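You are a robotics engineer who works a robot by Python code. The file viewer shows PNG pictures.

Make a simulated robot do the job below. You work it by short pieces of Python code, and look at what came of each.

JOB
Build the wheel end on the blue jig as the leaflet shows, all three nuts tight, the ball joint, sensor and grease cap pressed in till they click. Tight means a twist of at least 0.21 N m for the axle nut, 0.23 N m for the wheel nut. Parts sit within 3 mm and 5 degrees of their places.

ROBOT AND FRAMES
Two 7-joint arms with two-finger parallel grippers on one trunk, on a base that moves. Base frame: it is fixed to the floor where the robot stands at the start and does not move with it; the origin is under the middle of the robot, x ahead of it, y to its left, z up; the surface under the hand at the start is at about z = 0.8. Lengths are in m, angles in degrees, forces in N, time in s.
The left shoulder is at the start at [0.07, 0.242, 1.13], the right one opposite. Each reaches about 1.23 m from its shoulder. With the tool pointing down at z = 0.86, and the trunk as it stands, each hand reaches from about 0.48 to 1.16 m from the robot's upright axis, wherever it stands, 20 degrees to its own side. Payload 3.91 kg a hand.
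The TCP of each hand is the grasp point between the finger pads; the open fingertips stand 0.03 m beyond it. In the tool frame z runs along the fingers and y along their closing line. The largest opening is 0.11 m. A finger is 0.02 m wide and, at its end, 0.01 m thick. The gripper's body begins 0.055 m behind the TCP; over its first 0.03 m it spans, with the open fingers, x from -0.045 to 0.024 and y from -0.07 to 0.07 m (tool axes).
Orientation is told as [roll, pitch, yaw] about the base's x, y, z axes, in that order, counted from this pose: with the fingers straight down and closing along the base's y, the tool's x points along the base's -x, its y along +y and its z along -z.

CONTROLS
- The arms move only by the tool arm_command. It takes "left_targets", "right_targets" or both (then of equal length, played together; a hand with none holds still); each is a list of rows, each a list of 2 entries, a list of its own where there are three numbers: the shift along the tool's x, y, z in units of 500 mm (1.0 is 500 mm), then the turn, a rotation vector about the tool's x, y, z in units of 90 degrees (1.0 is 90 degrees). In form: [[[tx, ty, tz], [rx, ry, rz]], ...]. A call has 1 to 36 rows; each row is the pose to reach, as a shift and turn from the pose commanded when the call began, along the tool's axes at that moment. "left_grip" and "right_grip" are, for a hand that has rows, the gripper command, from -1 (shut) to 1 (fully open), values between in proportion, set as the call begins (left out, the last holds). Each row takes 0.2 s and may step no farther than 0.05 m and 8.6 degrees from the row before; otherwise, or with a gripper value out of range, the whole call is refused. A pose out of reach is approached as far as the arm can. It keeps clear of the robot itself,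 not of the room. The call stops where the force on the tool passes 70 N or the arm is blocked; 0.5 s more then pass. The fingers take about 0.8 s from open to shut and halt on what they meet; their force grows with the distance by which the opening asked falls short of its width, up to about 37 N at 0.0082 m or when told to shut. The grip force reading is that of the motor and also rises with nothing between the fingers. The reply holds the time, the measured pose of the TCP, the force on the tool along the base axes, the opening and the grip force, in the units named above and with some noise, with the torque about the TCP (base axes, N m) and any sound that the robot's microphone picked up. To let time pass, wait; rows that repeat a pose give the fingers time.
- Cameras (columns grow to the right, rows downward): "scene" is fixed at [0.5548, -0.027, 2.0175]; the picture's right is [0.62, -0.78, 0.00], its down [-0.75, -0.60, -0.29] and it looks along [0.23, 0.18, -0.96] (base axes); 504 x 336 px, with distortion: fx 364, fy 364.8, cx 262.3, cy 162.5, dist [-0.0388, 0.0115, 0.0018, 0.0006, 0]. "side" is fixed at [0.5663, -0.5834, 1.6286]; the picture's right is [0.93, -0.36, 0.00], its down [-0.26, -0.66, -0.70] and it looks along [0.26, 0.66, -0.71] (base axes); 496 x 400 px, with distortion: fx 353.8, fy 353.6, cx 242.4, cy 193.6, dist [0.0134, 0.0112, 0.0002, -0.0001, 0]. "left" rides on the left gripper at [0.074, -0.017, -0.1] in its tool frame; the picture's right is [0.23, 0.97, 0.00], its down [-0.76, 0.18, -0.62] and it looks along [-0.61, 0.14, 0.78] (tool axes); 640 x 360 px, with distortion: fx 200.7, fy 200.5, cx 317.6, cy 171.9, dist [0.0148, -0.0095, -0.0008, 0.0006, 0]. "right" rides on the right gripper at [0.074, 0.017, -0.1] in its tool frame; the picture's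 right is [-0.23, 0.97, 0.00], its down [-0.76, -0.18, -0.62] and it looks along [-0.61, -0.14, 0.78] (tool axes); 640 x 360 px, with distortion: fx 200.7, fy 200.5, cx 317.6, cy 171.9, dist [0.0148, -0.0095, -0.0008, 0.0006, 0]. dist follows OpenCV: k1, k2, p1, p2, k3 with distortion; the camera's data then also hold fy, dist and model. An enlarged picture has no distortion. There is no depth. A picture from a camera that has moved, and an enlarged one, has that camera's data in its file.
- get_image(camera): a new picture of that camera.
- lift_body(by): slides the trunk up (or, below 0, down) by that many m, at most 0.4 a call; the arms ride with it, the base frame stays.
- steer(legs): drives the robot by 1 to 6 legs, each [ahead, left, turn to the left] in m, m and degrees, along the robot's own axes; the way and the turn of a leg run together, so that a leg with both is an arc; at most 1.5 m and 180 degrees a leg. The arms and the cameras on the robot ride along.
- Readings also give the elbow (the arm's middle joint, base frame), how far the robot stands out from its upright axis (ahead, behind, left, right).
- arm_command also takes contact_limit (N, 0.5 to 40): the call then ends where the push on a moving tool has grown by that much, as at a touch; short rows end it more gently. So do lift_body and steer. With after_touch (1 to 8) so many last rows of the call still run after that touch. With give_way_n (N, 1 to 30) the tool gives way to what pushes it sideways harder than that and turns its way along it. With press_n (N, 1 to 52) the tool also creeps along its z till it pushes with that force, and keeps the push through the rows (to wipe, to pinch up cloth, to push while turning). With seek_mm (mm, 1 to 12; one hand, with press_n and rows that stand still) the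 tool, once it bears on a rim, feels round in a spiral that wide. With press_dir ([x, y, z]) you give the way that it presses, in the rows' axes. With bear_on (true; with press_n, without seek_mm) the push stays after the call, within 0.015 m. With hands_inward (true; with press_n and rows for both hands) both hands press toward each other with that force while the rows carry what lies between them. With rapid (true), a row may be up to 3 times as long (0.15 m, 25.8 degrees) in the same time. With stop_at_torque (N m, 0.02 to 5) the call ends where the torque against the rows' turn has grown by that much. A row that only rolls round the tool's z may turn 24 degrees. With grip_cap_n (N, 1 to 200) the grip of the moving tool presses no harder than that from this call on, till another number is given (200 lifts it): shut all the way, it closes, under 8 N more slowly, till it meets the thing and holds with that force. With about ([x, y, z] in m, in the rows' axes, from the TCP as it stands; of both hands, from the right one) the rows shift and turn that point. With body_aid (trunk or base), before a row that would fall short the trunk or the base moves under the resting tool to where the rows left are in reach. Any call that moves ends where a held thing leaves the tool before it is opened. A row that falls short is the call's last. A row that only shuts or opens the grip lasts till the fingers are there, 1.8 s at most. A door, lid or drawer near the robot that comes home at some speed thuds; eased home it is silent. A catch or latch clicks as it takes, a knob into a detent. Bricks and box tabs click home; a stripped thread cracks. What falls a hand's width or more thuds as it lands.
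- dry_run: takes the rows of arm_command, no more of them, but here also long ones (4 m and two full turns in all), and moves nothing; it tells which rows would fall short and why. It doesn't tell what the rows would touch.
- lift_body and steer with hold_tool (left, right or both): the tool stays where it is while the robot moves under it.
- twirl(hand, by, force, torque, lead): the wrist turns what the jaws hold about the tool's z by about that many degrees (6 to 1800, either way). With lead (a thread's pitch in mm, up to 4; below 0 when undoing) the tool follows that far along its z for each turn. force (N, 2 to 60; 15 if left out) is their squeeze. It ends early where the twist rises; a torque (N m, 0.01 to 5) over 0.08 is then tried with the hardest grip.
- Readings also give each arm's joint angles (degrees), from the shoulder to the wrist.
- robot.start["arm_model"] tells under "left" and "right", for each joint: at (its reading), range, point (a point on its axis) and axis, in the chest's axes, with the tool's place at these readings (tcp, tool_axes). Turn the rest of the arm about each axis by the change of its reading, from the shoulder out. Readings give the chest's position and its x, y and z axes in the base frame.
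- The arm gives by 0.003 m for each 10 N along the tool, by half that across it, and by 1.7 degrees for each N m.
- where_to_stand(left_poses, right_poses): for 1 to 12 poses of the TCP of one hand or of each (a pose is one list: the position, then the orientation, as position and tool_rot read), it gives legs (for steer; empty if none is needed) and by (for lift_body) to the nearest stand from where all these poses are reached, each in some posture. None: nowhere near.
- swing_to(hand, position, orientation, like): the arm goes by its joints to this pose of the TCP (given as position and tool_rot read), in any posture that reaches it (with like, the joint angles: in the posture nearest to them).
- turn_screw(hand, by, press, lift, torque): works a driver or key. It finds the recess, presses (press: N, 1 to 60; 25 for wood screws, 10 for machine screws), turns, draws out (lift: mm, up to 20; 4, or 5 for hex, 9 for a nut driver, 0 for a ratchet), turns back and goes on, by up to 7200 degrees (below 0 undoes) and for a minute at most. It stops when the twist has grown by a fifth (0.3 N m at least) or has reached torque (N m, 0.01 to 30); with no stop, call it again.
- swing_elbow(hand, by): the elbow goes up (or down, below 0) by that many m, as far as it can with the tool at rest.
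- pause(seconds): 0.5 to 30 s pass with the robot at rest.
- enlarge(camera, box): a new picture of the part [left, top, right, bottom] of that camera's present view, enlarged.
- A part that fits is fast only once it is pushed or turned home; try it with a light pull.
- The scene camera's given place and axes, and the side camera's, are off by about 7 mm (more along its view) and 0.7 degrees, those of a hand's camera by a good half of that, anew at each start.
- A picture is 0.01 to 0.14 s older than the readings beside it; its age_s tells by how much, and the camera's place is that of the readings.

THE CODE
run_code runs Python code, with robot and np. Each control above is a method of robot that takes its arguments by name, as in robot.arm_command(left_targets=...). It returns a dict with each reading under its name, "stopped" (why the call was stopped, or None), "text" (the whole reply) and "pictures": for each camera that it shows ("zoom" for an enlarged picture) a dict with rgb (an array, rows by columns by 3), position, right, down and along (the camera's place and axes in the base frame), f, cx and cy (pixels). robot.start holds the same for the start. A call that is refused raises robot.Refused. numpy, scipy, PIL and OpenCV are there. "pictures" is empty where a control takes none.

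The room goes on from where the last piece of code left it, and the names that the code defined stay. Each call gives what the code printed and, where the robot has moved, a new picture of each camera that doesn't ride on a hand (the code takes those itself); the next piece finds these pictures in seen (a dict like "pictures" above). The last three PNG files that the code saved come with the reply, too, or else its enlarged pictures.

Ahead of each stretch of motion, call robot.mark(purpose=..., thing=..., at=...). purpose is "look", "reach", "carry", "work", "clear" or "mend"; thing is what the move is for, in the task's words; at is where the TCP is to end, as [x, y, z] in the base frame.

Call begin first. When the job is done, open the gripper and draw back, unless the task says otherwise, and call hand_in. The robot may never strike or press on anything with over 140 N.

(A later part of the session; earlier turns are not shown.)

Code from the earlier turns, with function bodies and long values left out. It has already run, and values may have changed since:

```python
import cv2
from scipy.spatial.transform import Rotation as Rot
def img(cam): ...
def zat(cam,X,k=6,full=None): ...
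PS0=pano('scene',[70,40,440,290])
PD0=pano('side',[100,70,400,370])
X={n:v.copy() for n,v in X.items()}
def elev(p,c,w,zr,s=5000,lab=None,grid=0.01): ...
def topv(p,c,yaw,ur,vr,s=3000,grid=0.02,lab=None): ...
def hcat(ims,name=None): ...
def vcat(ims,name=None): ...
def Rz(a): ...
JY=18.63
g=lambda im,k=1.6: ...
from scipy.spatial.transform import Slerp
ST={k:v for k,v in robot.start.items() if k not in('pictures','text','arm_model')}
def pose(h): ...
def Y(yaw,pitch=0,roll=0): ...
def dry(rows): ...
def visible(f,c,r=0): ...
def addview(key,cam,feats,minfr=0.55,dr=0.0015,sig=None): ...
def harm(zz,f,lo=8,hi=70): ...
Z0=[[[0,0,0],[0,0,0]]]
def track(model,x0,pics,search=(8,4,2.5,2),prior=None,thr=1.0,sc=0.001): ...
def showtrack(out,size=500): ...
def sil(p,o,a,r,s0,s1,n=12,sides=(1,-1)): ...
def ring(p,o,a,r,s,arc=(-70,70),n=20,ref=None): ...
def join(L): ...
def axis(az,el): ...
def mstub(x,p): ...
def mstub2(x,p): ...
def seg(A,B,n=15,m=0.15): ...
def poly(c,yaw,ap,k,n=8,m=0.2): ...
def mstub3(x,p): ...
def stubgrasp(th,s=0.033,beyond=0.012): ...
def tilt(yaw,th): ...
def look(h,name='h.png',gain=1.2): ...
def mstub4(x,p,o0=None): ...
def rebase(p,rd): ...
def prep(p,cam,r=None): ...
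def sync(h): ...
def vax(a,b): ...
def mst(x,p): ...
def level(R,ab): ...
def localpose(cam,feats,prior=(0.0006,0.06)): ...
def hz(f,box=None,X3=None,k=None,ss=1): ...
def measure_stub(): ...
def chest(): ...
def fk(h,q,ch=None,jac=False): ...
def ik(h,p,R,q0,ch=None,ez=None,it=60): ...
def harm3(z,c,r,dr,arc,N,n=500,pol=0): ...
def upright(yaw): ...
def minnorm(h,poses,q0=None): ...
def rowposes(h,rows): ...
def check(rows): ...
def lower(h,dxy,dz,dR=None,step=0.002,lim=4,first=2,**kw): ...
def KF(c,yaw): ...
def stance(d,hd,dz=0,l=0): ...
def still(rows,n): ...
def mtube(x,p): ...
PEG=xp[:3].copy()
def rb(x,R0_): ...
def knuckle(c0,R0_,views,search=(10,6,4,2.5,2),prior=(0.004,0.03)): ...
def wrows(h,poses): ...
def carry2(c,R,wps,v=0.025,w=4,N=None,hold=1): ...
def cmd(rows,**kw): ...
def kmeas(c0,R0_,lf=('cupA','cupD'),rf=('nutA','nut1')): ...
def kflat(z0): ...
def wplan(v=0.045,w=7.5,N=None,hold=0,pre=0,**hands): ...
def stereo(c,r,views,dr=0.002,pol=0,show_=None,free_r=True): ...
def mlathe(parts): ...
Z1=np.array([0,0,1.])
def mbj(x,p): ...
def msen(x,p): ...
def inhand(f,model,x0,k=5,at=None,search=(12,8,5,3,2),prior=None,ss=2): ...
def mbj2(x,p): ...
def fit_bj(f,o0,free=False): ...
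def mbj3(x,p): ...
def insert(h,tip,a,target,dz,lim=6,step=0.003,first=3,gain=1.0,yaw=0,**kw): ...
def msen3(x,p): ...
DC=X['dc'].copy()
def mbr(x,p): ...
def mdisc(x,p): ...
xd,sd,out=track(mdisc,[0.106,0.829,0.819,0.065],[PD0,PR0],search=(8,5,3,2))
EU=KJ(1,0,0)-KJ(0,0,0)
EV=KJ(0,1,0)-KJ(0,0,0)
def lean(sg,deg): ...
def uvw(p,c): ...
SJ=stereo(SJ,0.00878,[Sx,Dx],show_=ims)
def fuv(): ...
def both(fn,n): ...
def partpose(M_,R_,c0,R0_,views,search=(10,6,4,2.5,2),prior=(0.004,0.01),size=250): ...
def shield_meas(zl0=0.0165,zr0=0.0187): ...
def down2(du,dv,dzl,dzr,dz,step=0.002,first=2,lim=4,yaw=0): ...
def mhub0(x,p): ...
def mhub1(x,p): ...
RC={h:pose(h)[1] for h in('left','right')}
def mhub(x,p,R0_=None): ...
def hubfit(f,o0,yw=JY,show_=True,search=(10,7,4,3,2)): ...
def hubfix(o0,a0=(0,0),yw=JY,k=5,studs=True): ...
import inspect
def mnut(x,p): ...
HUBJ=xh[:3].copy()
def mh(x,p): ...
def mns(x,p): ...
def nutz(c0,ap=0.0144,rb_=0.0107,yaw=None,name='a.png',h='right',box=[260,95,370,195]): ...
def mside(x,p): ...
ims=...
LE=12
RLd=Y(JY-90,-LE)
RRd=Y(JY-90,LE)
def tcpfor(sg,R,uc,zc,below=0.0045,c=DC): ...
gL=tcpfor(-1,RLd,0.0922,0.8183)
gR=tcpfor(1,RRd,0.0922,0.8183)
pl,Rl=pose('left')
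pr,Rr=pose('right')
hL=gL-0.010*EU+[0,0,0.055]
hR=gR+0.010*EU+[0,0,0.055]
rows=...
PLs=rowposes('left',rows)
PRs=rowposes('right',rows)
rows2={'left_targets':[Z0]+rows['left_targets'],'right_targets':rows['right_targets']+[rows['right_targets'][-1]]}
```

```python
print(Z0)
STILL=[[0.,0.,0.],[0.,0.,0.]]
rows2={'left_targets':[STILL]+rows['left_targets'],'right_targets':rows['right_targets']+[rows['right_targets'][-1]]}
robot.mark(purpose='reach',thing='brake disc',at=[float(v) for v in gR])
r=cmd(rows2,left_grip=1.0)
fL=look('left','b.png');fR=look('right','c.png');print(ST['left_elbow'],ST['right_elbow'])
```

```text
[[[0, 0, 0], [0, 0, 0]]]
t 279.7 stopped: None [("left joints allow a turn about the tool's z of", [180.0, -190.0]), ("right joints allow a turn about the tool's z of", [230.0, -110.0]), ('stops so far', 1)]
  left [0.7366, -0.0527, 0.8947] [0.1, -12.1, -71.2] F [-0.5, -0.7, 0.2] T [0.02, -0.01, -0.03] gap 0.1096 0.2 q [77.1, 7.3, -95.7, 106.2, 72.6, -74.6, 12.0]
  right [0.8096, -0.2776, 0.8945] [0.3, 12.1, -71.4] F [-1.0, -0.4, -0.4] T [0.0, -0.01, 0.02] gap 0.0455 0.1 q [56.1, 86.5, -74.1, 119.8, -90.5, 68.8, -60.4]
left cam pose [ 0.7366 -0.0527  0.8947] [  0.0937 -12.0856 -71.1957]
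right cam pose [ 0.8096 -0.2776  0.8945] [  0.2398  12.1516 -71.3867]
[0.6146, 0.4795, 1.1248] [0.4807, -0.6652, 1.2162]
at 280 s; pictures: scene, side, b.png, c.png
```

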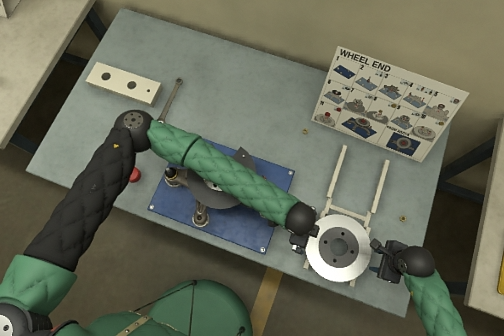

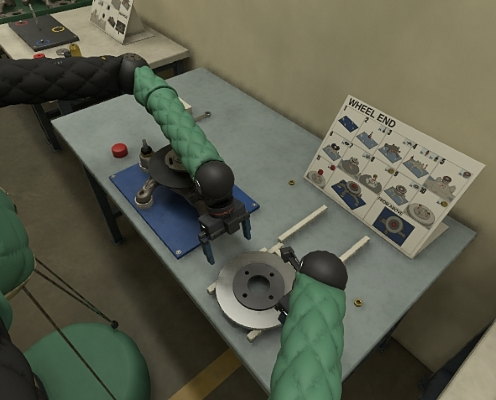

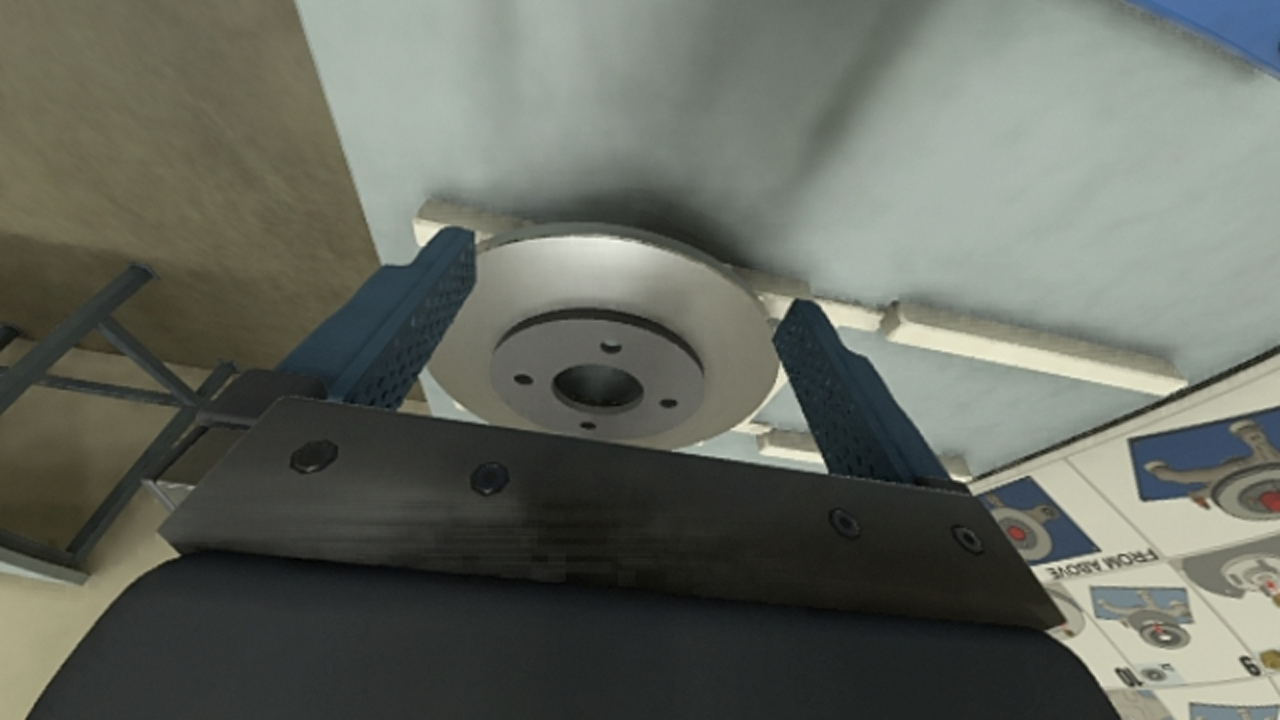

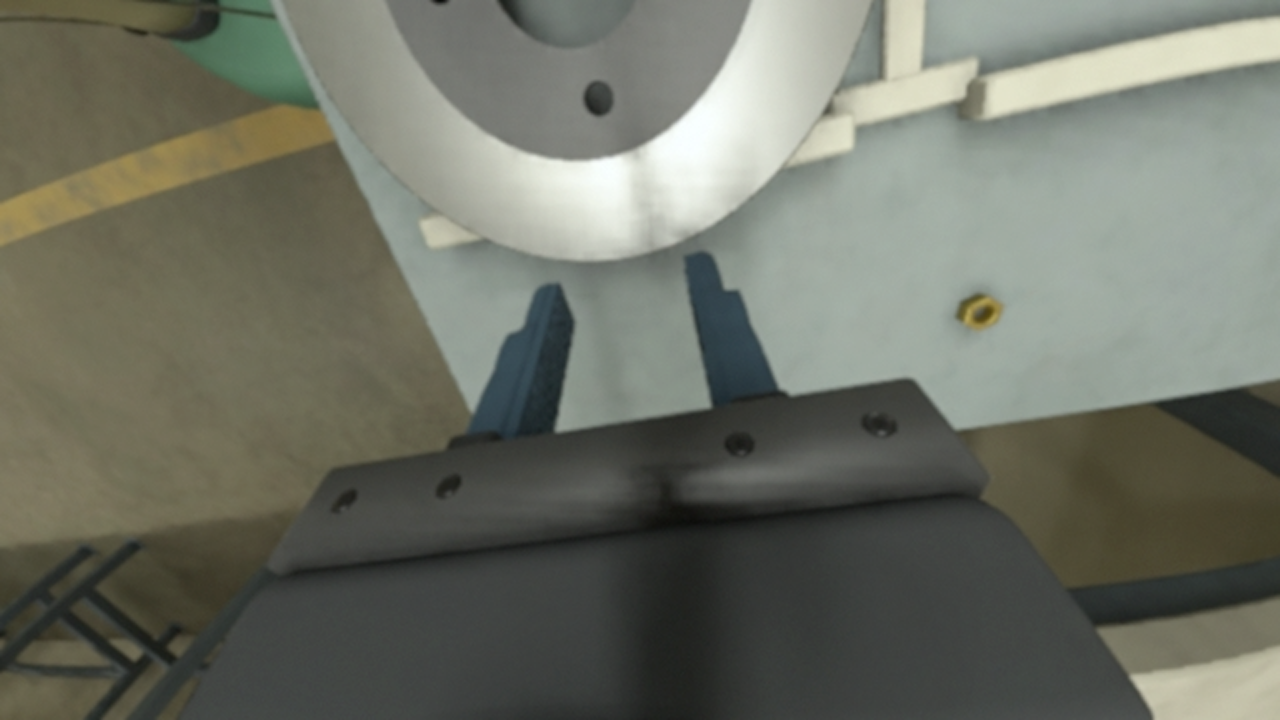

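```python
def mD(x,p):
    o=x[:3];a=vax(x[3],x[4]);e1=np.array([np.cos(x[5]),np.sin(x[5]),0]);e1-=a*(a@e1);e2=np.cross(a,e1)
    L=[ring(p,o,a,0.0286,0,(-180,170),36)]
    for k in range(4): L.append(ring(p,o+0.045*(np.cos(k*np.pi/2)*e1+np.sin(k*np.pi/2)*e2),a,0.0057,0,(-180,150),12))
    if p['cam']=='left': L+=[ring(p,o,a,0.065,0,(-180,170),40),ring(p,o,a,0.1073,-0.0079,(-25,25),12)]
    elif p['cam']=='right': L+=[ring(p,o,a,0.065,0,(-80,80),40,ref=EU),ring(p,o,a,0.1073,-0.0079,(-70,70),40,ref=EU)]
    else: L+=[ring(p,o,a,0.065,0,(-180,170),40),ring(p,o,a,0.1073,-0.0079,(90,270),40)]
    return join(L)
def discfit(pics,o0,search=(8,5,3,2),pr=(.003,.003,.003,.003,.003,.01),a0=(0,0),yw=JY,size=500):
    x,sd,out=track(mD,[*o0,*a0,np.radians(yw)],pics,search=search,prior=np.array(pr))
    print([p['cam'] for p in pics],'disc',x[:3],'tilt',np.round(np.degrees(x[3:5]),2),'yaw',round(np.degrees(x[5]),2),'sd',np.round(sd*1000,2));return x,showtrack(out,size)
zl=hz(fL,[205,100,400,225],ss=1.2);zr=hz(fR,[130,0,450,140],ss=1.0)
xl,i1=discfit([zl],DC);xr,i2=discfit([zr],DC)
print('left sees',uvw(xl[:3],DC),'right sees',uvw(xr[:3],DC))
print('hands',uvw(pose('left')[0],DC),uvw(pose('right')[0],DC))
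zn=hz(fR,X3=X['nut2'],k=6,ss=1.5)
xn2_,sd,o=track(mnut,[*X['nut2'],np.radians(10.7),0.0082,0.0055],[zn],search=(8,5,3,2),prior=np.array([.002,.002,.0001,.2,.0002,.0003]));print('nut2',xn2_,np.degrees(xn2_[3]))
hcat(i1+i2+showtrack(o,400),'a.png')
```

```text
['left'] disc [ 0.7751 -0.1664  0.837 ] tilt [ 0.05 -0.04] yaw 18.6 sd [0.09 0.18 0.14 1.26 1.4  1.78]
['right'] disc [ 0.7752 -0.1647  0.8361] tilt [ 0.06 -0.14] yaw 18.55 sd [0.05 0.04 0.19 2.   3.06 1.96]
left sees [ 0.6032 -0.4857  0.5233] right sees [-1.0024  0.0835 -0.3896]
hands [-119.486    -0.6638   58.1783] [116.9498  -3.3345  57.9783]
nut2 [ 0.9956 -0.2837  0.8064  0.1747  0.0085  0.0054] 10.00880895596515
at 280 s; pictures: a.png
```

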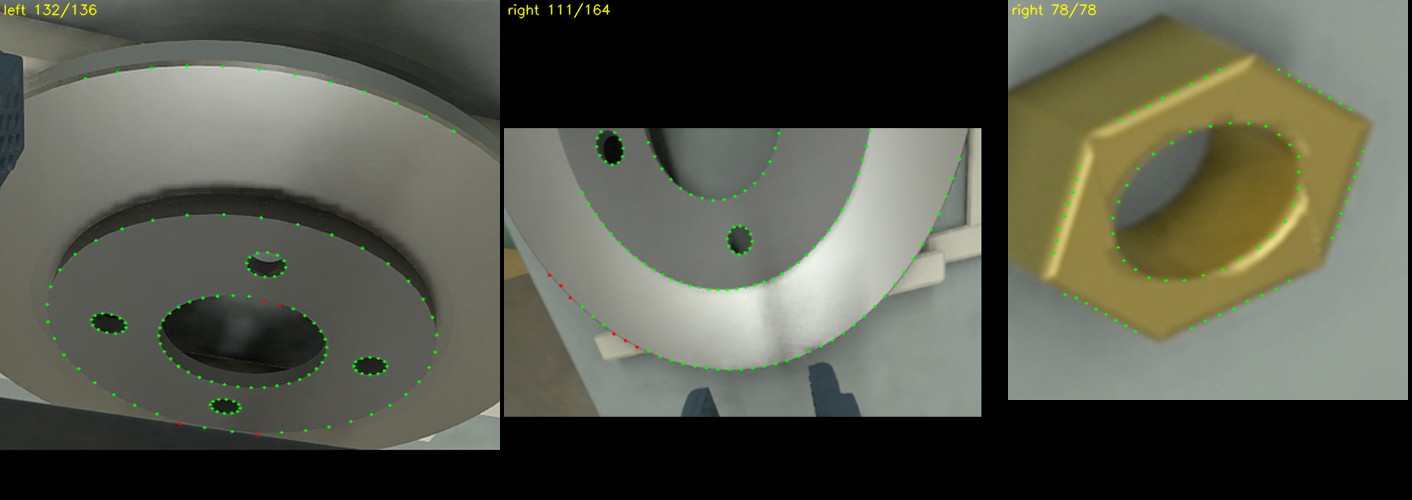

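```python
for h in('left','right'): RC[h]=pose(h)[1]
gL=tcpfor(-1,RLd,0.0927,0.8183+0.0004,c=xl[:3]);gR=tcpfor(1,RRd,0.0927,0.8183-0.0003,c=xr[:3])
rows=wplan(left=[(gL-0.009*EU+[0,0,0.008],RLd,0.008),(gL-0.003*EU,RLd)],right=[(gR+0.009*EU+[0,0,0.008],RRd,0.008),(gR+0.003*EU,RRd)],v=0.011,hold=1)
print(len(rows['left_targets']))
r=cmd(rows,left_grip=1.0,right_grip=1.0)
print(uvw(pose('left')[0],gL),uvw(pose('right')[0],gR));fuv()
fL=img('left');fR=img('right');Dx=img('side')
zl=hz(fL,[150,110,450,230],ss=1.0);zr=hz(fR,[130,0,450,180],ss=1.0)
xl,i1=discfit([zl],DC);xr,i2=discfit([zr],DC)
vcat([cv2.resize(g(fL['rgb'],1.2),None,fx=1.6,fy=1.6),cv2.resize(g(fR['rgb'],1.2),None,fx=1.6,fy=1.6)],'a.png')
hcat([cv2.resize(g(zat('side',DC,3,Dx)['rgb'],1.3),None,fx=2,fy=2)],'b.png')
```

```text
9
t 281.9 stopped: None [("left joints allow a turn about the tool's z of", [180.0, -190.0]), ("right joints allow a turn about the tool's z of", [230.0, -110.0]), ('stops so far', 1)]
  left [0.7397, -0.0628, 0.8428] [0.0, -11.9, -71.7] F [0.8, 0.3, -0.9] T [-0.02, 0.01, 0.0] gap 0.1096 0.0 q [73.8, 5.9, -98.2, 102.7, 69.4, -72.3, 10.5]
  right [0.8116, -0.2687, 0.8406] [-0.5, 12.2, -71.5] F [-0.5, 0.5, -0.1] T [0.03, 0.0, -0.02] gap 0.1099 0.1 q [54.8, 83.4, -78.0, 116.9, -93.5, 65.1, -60.0]
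[-1.7449 -0.4671  1.2364] [ 2.3742  1.3203 -0.2636]
left F uvz [-0.   0.9 -0.9] right F uvz [-0.6 -0.3 -0.1] 
['left'] disc [ 0.7752 -0.1661  0.8366] tilt [-0.08 -0.32] yaw 18.89 sd [0.21 0.34 0.17 2.55 2.15 4.26]
['right'] disc [ 0.7741 -0.164   0.8365] tilt [ 0.3  -0.33] yaw 18.52 sd [0.07 0.04 0.2  1.77 2.67 2.07]
at 282 s; pictures: scene, side, a.png, b.png
```

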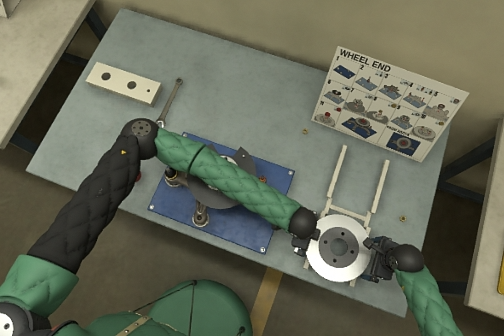

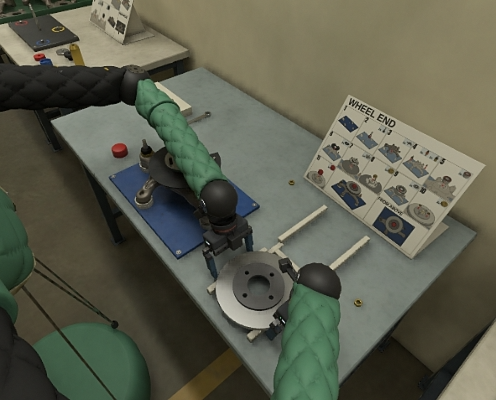

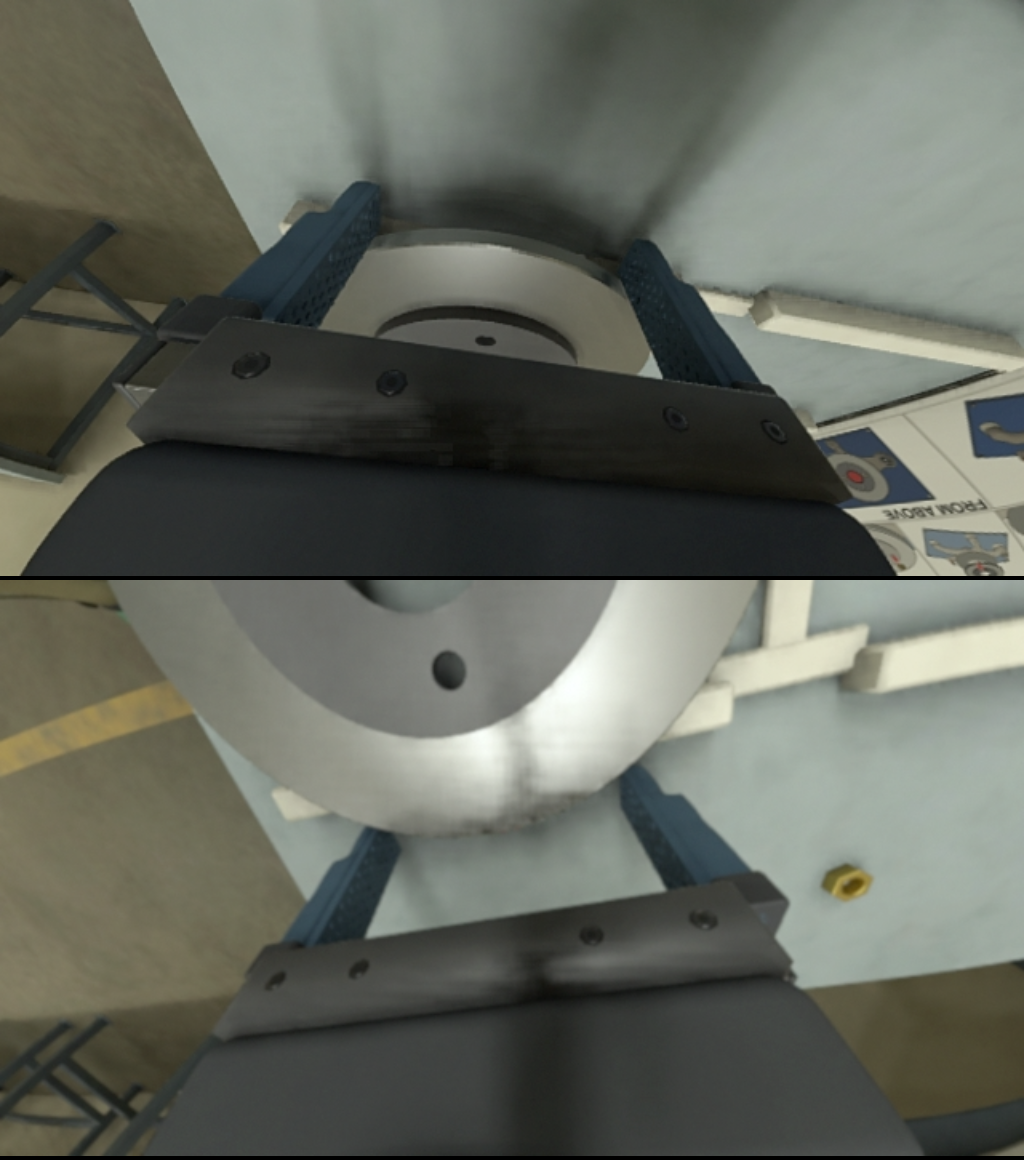

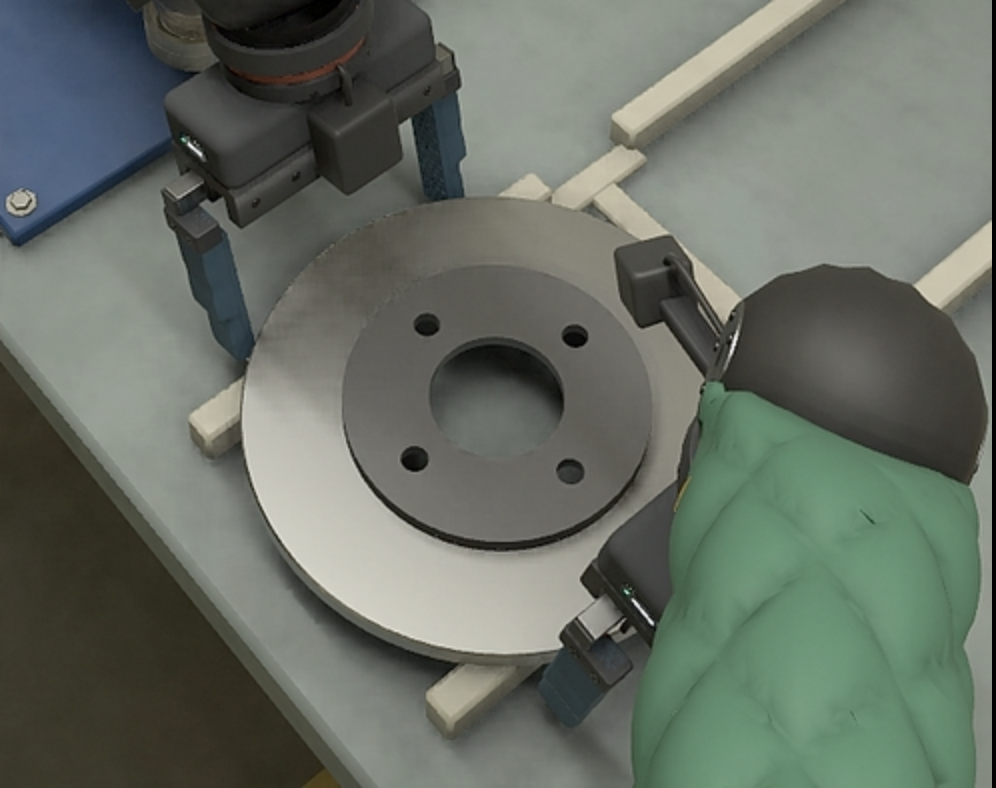

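```python
for h in('left','right'): RC[h]=pose(h)[1]
pl,Rl=pose('left');pr,Rr=pose('right')
dl=lambda k,s:EU*(0.0019*k+s)+EV*0.0004*k+[0,0,-0.0016*k]
dr_=lambda k,s:-EU*(0.0034*k+s)-EV*0.0016*k+[0,0,-0.0004*k]
ks=[(0.6,0),(1,0.0005),(1,0.002),(1,0.004),(1,0.006),(1,0.0075),(1,0.008),(1,0.008),(1,0.008)]
sl=lambda R0_,R1_,k:Slerp([0,1],Rot.from_matrix(np.array([R0_,R1_])))(k).as_matrix()
rows={'left_targets':wrows('left',[(pl+dl(k,s),sl(Rl,RLd,k)) for k,s in ks]),'right_targets':wrows('right',[(pr+dr_(k,s),sl(Rr,RRd,k)) for k,s in ks])}
robot.mark(purpose='reach',thing='brake disc',at=[float(v) for v in gR])
r=cmd(rows);fuv();print(uvw(pose('left')[0],DC),uvw(pose('right')[0],DC))
Dx=img('side');Sx=img('scene')
def dfix(o0,**k):
    zd=zat('side',o0,3.2,Dx);zs=zat('scene',o0,3.6,Sx);return discfit([zd,zs],o0,**k)
xd0,im=dfix(DC,search=(5,3,2));hcat(im,'a.png')
```

```text
t 283.8 stopped: None [('left_mean force', [-9.4, 22.61, 3.17]), ('right_mean force', [5.59, -14.8, 1.02]), ("left joints allow a turn about the tool's z of", [180.0, -190.0]), ("right joints allow a turn about the tool's z of", [230.0, -110.0]), ('stops so far', 1)]
  left [0.7417, -0.0664, 0.8403] [-0.1, -10.9, -71.2] F [-11.4, 22.6, 4.8] T [0.41, 0.31, -0.1] gap 0.1097 0.4 q [73.8, 5.0, -98.3, 101.6, 69.9, -73.2, 10.6]
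  right [0.8079, -0.2647, 0.8397] [0.1, 11.2, -71.4] F [5.5, -15.6, 4.2] T [-0.19, -0.09, 0.04] gap 0.1099 0.2 q [54.6, 83.3, -78.0, 117.9, -95.4, 65.1, -58.4]
left F uvz [-24.4  -1.7   3.2] right F uvz [15.8  0.6  1. ] 
[-104.8746   -0.2076    3.7783] [104.1827  -0.8244   3.1783]
['side', 'scene'] disc [ 0.7755 -0.1656  0.8366] tilt [ 0.11 -0.02] yaw 18.62 sd [0.05 0.05 0.13 2.34 1.64 1.55]
at 284 s; pictures: scene, side, a.png
```

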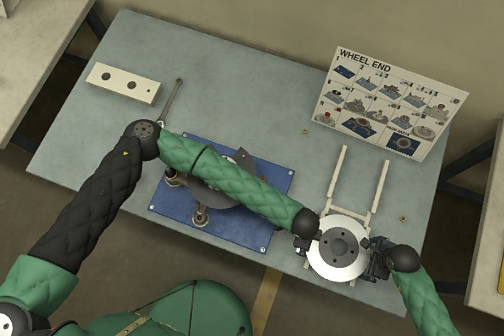

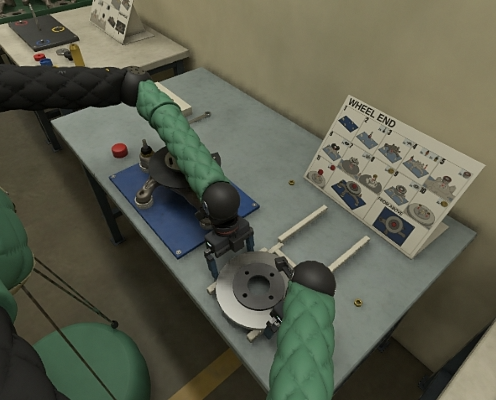

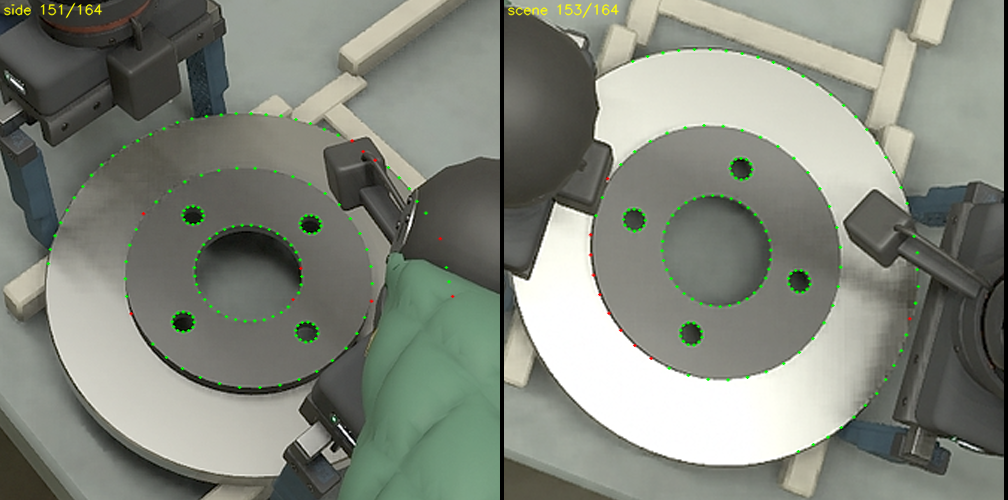

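```python
pl,Rl=pose('left');pr,Rr=pose('right')
ks=[(0.4,0),(0.8,0),(1,0.001),(1,0.004),(1,0.008),(1,0.012),(1,0.016),(1,0.019),(1,0.020),(1,0.020),(1,0.020)]
rows={'left_targets':wrows('left',[(pl+EU*0.0035*k+[0,0,z_],Rl) for k,z_ in ks]),'right_targets':wrows('right',[(pr-EU*0.0062*k+[0,0,z_],Rr) for k,z_ in ks])}
robot.mark(purpose='carry',thing='brake disc',at=[float(v) for v in pr+np.r_[HUBJ[:2]-DC[:2],0.102]])
r=cmd(rows);fuv();print(uvw(pose('left')[0],DC),uvw(pose('right')[0],DC))
Dx=img('side');Sx=img('scene')
xd1,im=dfix(DC+[0,0,(pose('left')[0][2]+pose('right')[0][2])/2-0.840],search=(12,8,5,3,2),pr=(.003,.003,.01,.02,.02,.01));hcat(im,'a.png')
print('hands rel disc',uvw(pose('left')[0],xd1[:3]),uvw(pose('right')[0],xd1[:3]))
```

```text
t 286.1 stopped: None [('left_mean force', [-14.03, 37.1, -11.81]), ('right_mean force', [13.72, -36.64, -11.07]), ("left joints allow a turn about the tool's z of", [180.0, -190.0]), ("right joints allow a turn about the tool's z of", [230.0, -110.0]), ('stops so far', 1)]
  left [0.7437, -0.0671, 0.8545] [-0.3, -9.8, -71.6] F [-12.9, 36.5, -11.6] T [0.88, 0.32, -0.3] gap 0.1097 0.5 q [74.8, 4.8, -97.5, 102.2, 71.2, -75.0, 10.7]
  right [0.8075, -0.2643, 0.8567] [0.1, 9.8, -71.7] F [13.3, -37.4, -10.4] T [-0.85, -0.33, -0.02] gap 0.11 0.0 q [55.3, 83.8, -77.0, 119.5, -96.2, 67.3, -56.5]
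left F uvz [-39.6  -1.4 -11.8] right F uvz [ 39.1   1.3 -11.1] 
[-103.5724    1.464    17.9783] [103.6758  -1.0757  20.1783]
['side', 'scene'] disc [ 0.7759 -0.1658  0.8516] tilt [0.01 0.51] yaw 18.38 sd [0.06 0.05 0.13 2.6  2.21 1.62]
hands rel disc [-103.7664    1.0504    2.9098] [103.4818  -1.4893   5.1098]
at 286 s; pictures: scene, side, a.png
```

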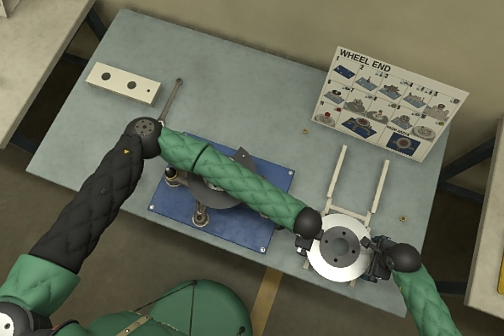

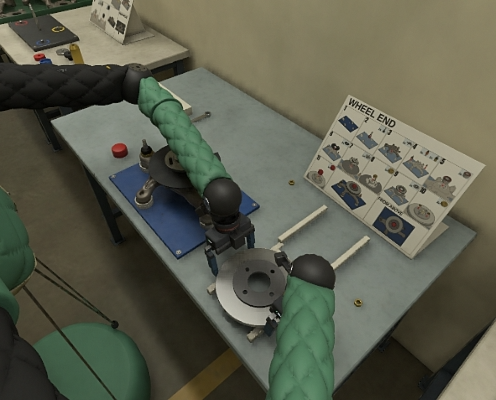

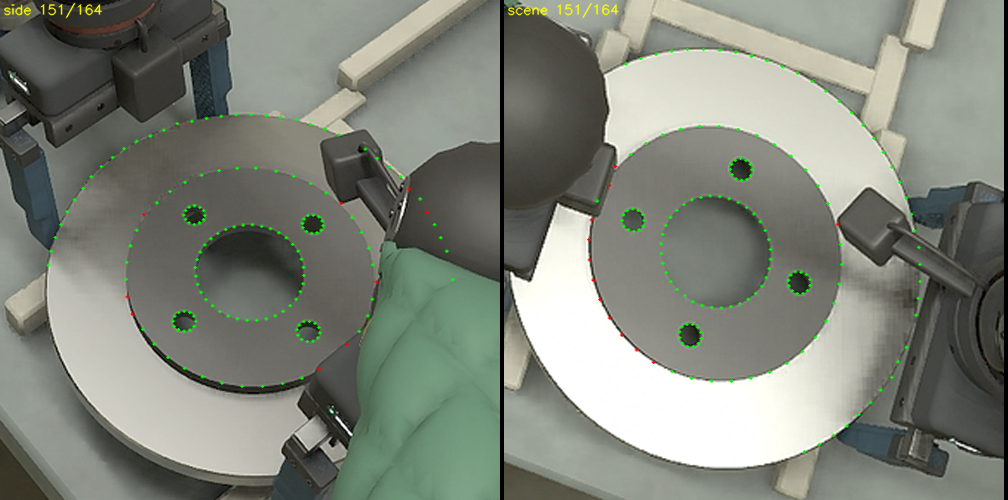

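```python
c0=xd1[:3].copy();d=np.r_[HUBJ[:2]-c0[:2],0]
a_=vax(xd1[3],xd1[4]);Rlev=Rot.from_rotvec(np.cross(a_,Z1)+np.radians(18.7-np.degrees(xd1[5]))*Z1).as_matrix()
I3=np.eye(3)
P3=lambda k,z_:np.r_[(c0+d*k)[:2],z_]
rows,P=carry2(c0,I3,[(P3(0.02,0.92),None,0.05),(P3(0.32,1.012),None,0.07),(P3(1,1.012),Rlev,0.03),(P3(1,0.970),Rlev)],v=0.022,hold=2)
ok=check(rows)
for cc,RR_ in P: print(np.round(uvw(cc,np.r_[HUBJ[:2],0])),end=' ')
```

```text
left 31 rows; end q [ 81.  52. -89. 123.  85. -79. -17.] margin [ 86.  28.  50.  20.  76.  33. 155.] elbow end [0.35 0.77 1.2 ] min z 1.1
right 31 rows; end q [  68.   39.  -77.  120. -103.   88.  -14.] margin [100.  62.  70.  16.  61.  25. 116.] elbow end [ 0.76 -0.36  1.09] min z 1.09
every row is in reach
[430. -75. 855.] [429. -75. 866.] [426. -75. 883.] [419. -73. 904.] [409. -72. 922.] [395. -69. 938.] [378. -66. 951.] [361. -63. 964.] [343. -60. 976.] [325. -57. 987.] [306. -54. 996.] [ 286.  -50. 1003.] [ 266.  -47. 1008.] [ 245.  -43. 1011.] [ 223.  -39. 1012.] [ 202.  -35. 1012.] [ 181.  -32. 1012.] [ 160.  -28. 1012.] [ 139.  -24. 1012.] [ 118.  -21. 1012.] [  97.  -17. 1012.] [  75.  -13. 1012.] [  54.  -10. 1012.] [  33.   -6. 1012.] [  13.   -2. 1008.] [  2.  -0. 994.] [  0.  -0. 981.] [  0.  -0. 973.] [  0.  -0. 970.] [  0.  -0. 970.] [  0.  -0. 970.]
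at 286 s; pictures: scene, side
```

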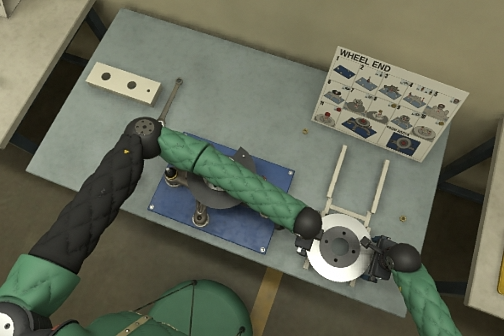

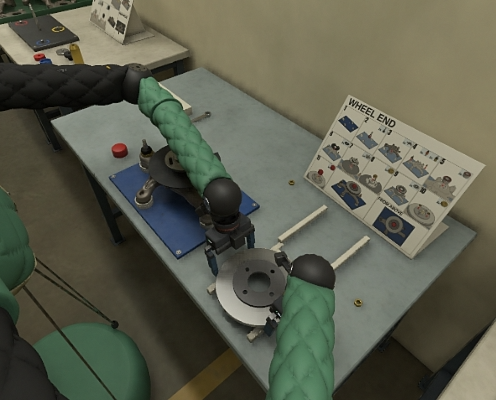

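```python
r=cmd(rows);fuv()
Dx=img('side');Sx=img('scene');fR=look('right','b.png')
mid=(pose('left')[0]+pose('right')[0])/2;print('mid',mid,uvw(pose('left')[0],mid))
xd2,im=dfix(mid-[0,0,0.004],search=(12,8,5,3,2),pr=(.003,.003,.003,.02,.02,.01),size=700);hcat(im,'a.png')
print('disc rel hub',uvw(xd2[:3],HUBJ))
print('hands rel disc',uvw(pose('left')[0],xd2[:3]),uvw(pose('right')[0],xd2[:3]))
```

```text
t 292.4 stopped: None [('left_mean force', [-13.33, 39.15, -10.24]), ('right_mean force', [13.65, -38.82, -12.7]), ("left joints allow a turn about the tool's z of", [150.0, -190.0]), ("right joints allow a turn about the tool's z of", [190.0, -160.0]), ('stops so far', 1)]
  left [0.6751, 0.3681, 0.9783] [-0.1, -9.7, -71.1] F [-13.4, 38.2, -10.3] T [0.88, 0.27, -0.23] gap 0.1097 0.1 q [81.0, 52.5, -88.8, 125.1, 84.2, -78.8, -15.9]
  right [0.7426, 0.1709, 0.9734] [0.1, 9.9, -71.0] F [13.4, -38.3, -11.6] T [-0.99, -0.25, 0.12] gap 0.11 0.4 q [71.1, 40.7, -77.8, 121.8, -100.9, 87.2, -12.8]
left F uvz [-41.4  -0.1 -10.2] right F uvz [ 41.1   0.5 -12.7] 
right cam pose [0.7426 0.1709 0.9734] [  0.129    9.8983 -71.193 ]
mid [0.7088 0.2695 0.9758] [-104.2151   -0.4832    2.45  ]
['side', 'scene'] disc [0.7088 0.2696 0.9714] tilt [ 0.52 -0.93] yaw 18.89 sd [0.07 0.1  0.18 2.69 1.68 2.14]
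disc rel hub [-3.2419  0.0837 26.222 ]
hands rel disc [-104.094    -0.5095    6.8954] [104.3362   0.457    1.9954]
at 292 s; pictures: scene, side, b.png, a.png
```

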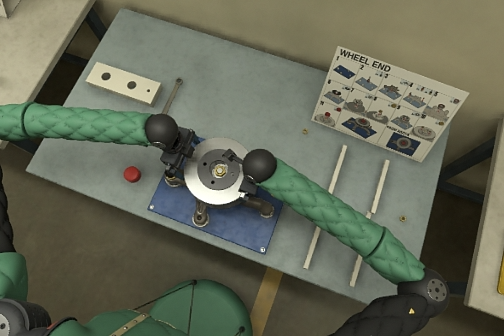

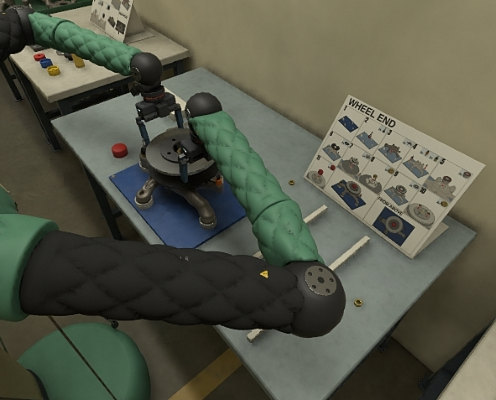

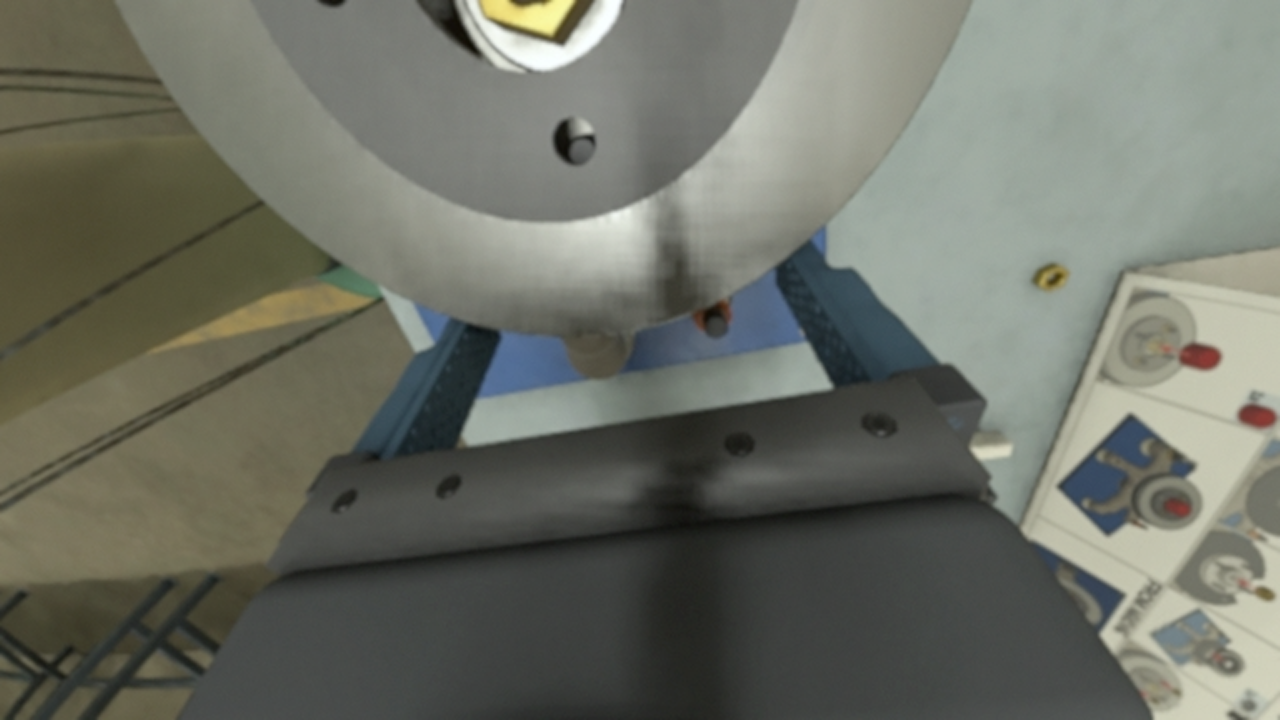

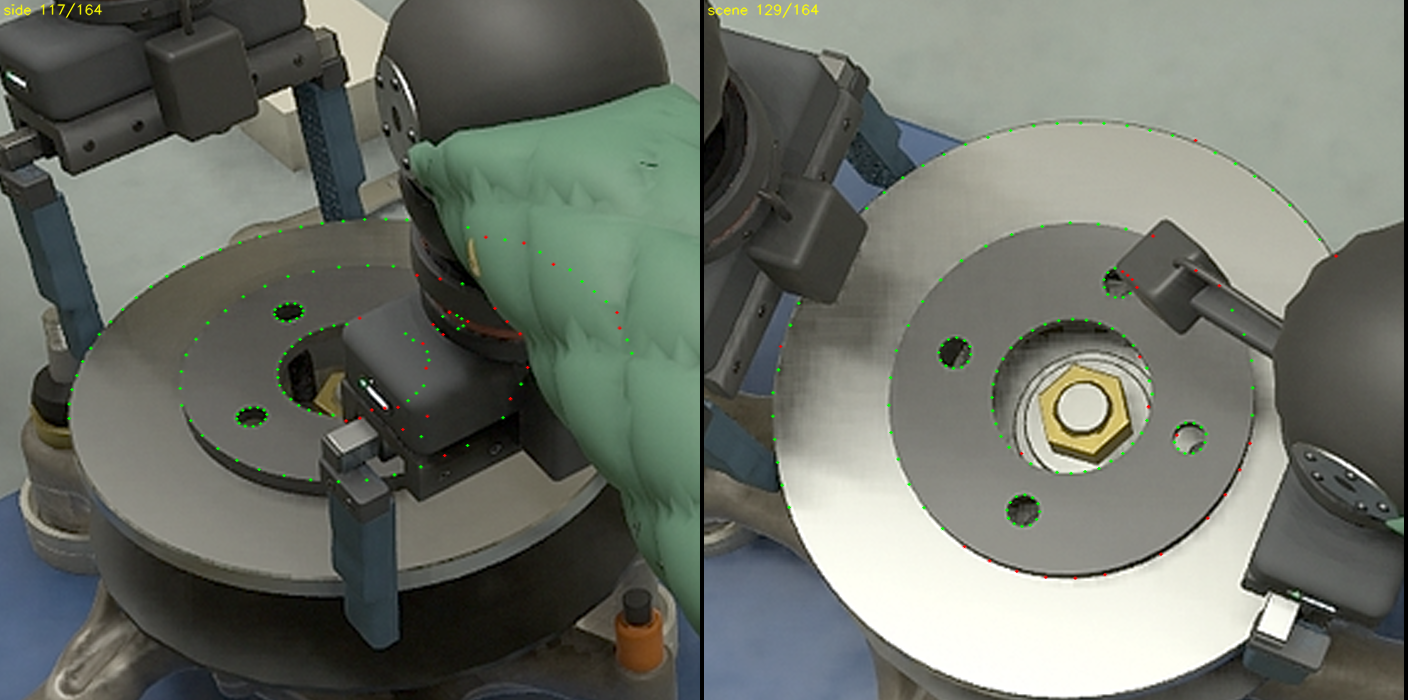

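```python
def down3(du,dv,dzl,dzr,dz,step=0.003,first=2,yaw=0,hold=2):
    n=max(first,int(np.ceil(dz/step)));c=(pose('left')[0]+pose('right')[0])/2;rows={}
    for h,e in(('left',dzl),('right',dzr)):
        p,R=pose(h);P=[]
        for i in list(range(1,n+1))+[n]*hold:
            k=min(1,i/first);P.append((c+Rz(yaw*k)@(p-c)+(EU*du+EV*dv+[0,0,e])*k-[0,0,dz*i/n],Rz(yaw*k)@R))
        rows[h+'_targets']=wrows(h,P)
    return cmd(rows)
def dmeas():
    global Dx,Sx,xd2,fR
    Dx=img('side');Sx=img('scene');fR=img('right')
    mid=(pose('left')[0]+pose('right')[0])/2;print('mid',mid,uvw(pose('left')[0],mid))
    xd2,im=dfix(mid-[0,0,0.0044],search=(8,5,3,2),pr=(.002,.002,.002,.015,.015,.01),size=600)
    a=vax(xd2[3],xd2[4]);print('disc rel hub',uvw(xd2[:3],HUBJ),'tilt uv',np.round(np.degrees([a@EU,a@EV]),2))
    hcat(im+[cv2.resize(g(hz(fR,[200,0,340,100])['rgb'],1.4),None,fx=1.0,fy=1.0)],'a.png')
r=down3(0.0032,-0.0001,-0.0019,0.0019,0.009,yaw=-0.2,first=3);fuv();dmeas()
```

```text
t 293.5 stopped: None [('left_mean force', [-12.96, 36.18, -11.63]), ('right_mean force', [12.72, -35.69, -11.16]), ("left joints allow a turn about the tool's z of", [150.0, -190.0]), ("right joints allow a turn about the tool's z of", [190.0, -160.0]), ('stops so far', 1)]
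  left [0.677, 0.3642, 0.9659] [-0.1, -9.7, -71.1] F [-12.0, 36.9, -11.5] T [0.9, 0.25, -0.3] gap 0.1097 0.3 q [81.1, 52.0, -90.3, 124.8, 83.4, -77.7, -15.7]
  right [0.7436, 0.1684, 0.9659] [0.1, 10.0, -71.1] F [12.2, -35.8, -11.3] T [-0.88, -0.23, 0.14] gap 0.11 0.1 q [70.5, 41.2, -78.0, 121.7, -101.5, 86.6, -13.3]
left F uvz [-38.4  -0.7 -11.6] right F uvz [ 37.9   0.7 -11.2] 
mid [0.7103 0.2663 0.9659] [-103.408    -0.2804    0.    ]
['side', 'scene'] disc [0.7102 0.2664 0.9617] tilt [0.25 0.12] yaw 18.83 sd [0.07 0.1  0.17 2.31 1.81 2.14]
disc rel hub [ 0.2078  0.3782 16.5052] tilt uv [-0.04  0.27]
at 294 s; pictures: scene, side, a.png
```

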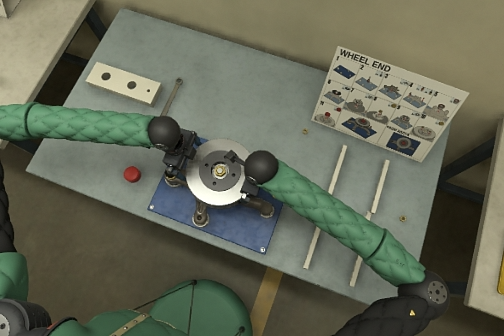

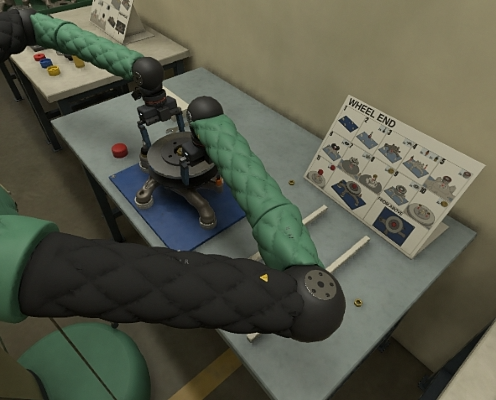

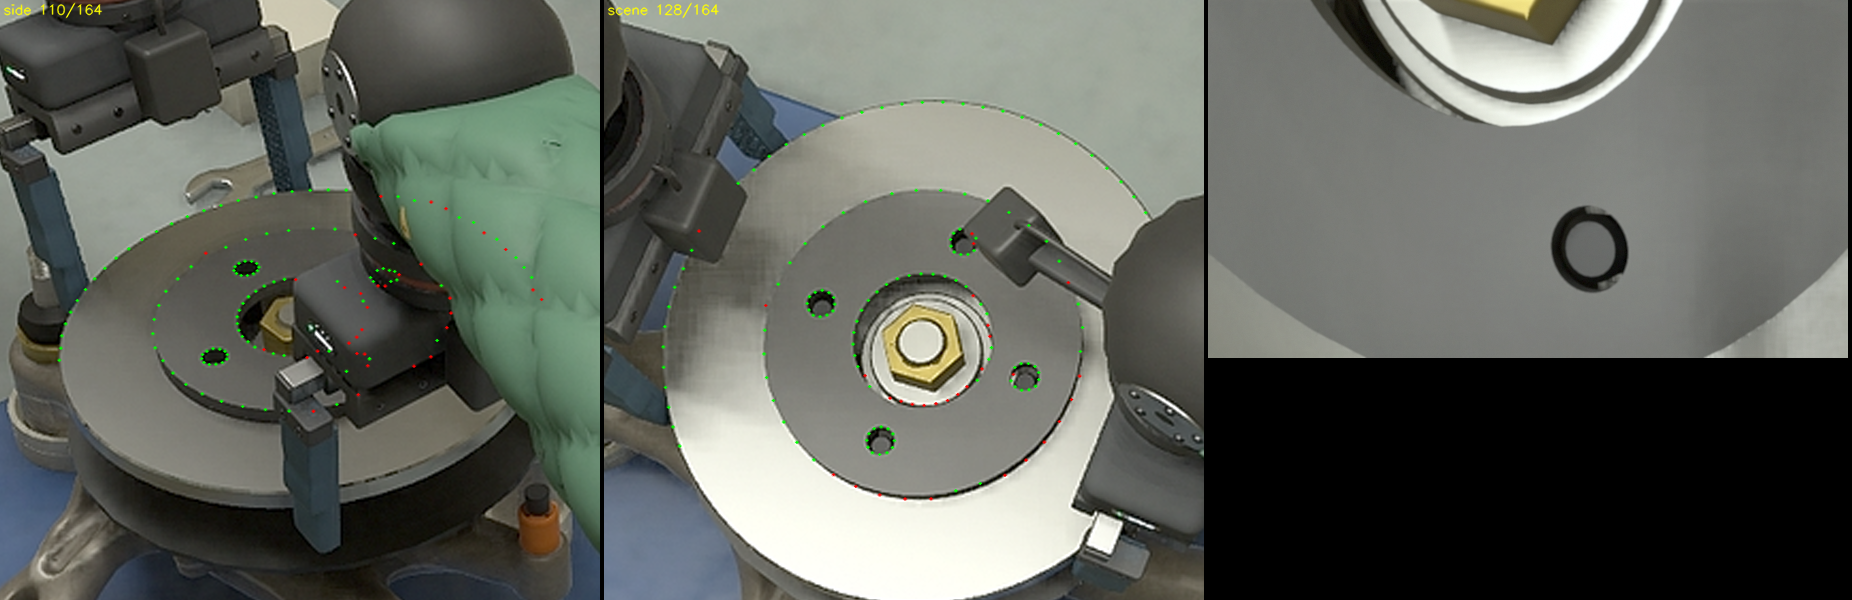

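```python
def load(): return [ST[h+'_mean force'][2] for h in('left','right')]
r=down3(-0.0003,-0.0004,0,0,0.008,yaw=-0.1,first=1,step=0.0027);fuv()
if sum(load())<-18:
    z_=(pose('left')[0][2]+pose('right')[0][2])/2-0.0043
    r=down3(0,0,0,0,z_-0.9420,first=1,step=0.003);fuv()
dmeas()
```

```text
t 294.6 stopped: None [('left_mean force', [-12.3, 35.35, -11.94]), ('right_mean force', [13.08, -35.61, -11.43]), ("left joints allow a turn about the tool's z of", [150.0, -190.0]), ("right joints allow a turn about the tool's z of", [190.0, -160.0]), ('stops so far', 1)]
  left [0.6754, 0.3646, 0.9579] [-0.1, -9.7, -71.2] F [-13.0, 35.7, -11.9] T [0.89, 0.26, -0.33] gap 0.1097 0.1 q [80.4, 51.9, -90.6, 124.6, 82.7, -77.2, -15.8]
  right [0.744, 0.1688, 0.9577] [0.1, 10.1, -71.5] F [13.1, -35.5, -10.8] T [-0.87, -0.25, 0.14] gap 0.11 0.3 q [69.9, 41.3, -78.3, 121.7, -102.2, 86.1, -13.4]
left F uvz [-37.4  -0.4 -11.9] right F uvz [ 37.9   1.  -11.4] 
t 295.9 stopped: None [('left_mean force', [-12.75, 37.38, -11.41]), ('right_mean force', [12.61, -37.59, -11.64]), ("left joints allow a turn about the tool's z of", [150.0, -190.0]), ("right joints allow a turn about the tool's z of", [190.0, -160.0]), ('stops so far', 1)]
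  left [0.675, 0.3652, 0.9461] [0.0, -9.5, -71.1] F [-12.7, 37.5, -11.2] T [0.92, 0.25, -0.22] gap 0.1097 0.4 q [79.7, 51.9, -91.0, 124.3, 81.7, -76.7, -15.8]
  right [0.7429, 0.1685, 0.9461] [0.1, 10.0, -71.4] F [12.8, -37.5, -11.0] T [-0.91, -0.25, 0.27] gap 0.11 0.7 q [69.2, 41.2, -78.8, 121.3, -103.1, 85.6, -13.8]
left F uvz [-39.5  -0.1 -11.4] right F uvz [ 39.6  -0.1 -11.6] 
mid [0.7089 0.2669 0.9461] [-104.0421   -0.7526    0.    ]
['side', 'scene'] disc [0.71   0.2666 0.9418] tilt [0.1  0.23] yaw 18.79 sd [0.08 0.12 0.19 2.29 1.7  2.62]
disc rel hub [ 0.0026  0.2497 -3.3758] tilt uv [-0.19  0.17]
at 296 s; pictures: scene, side, a.png
```

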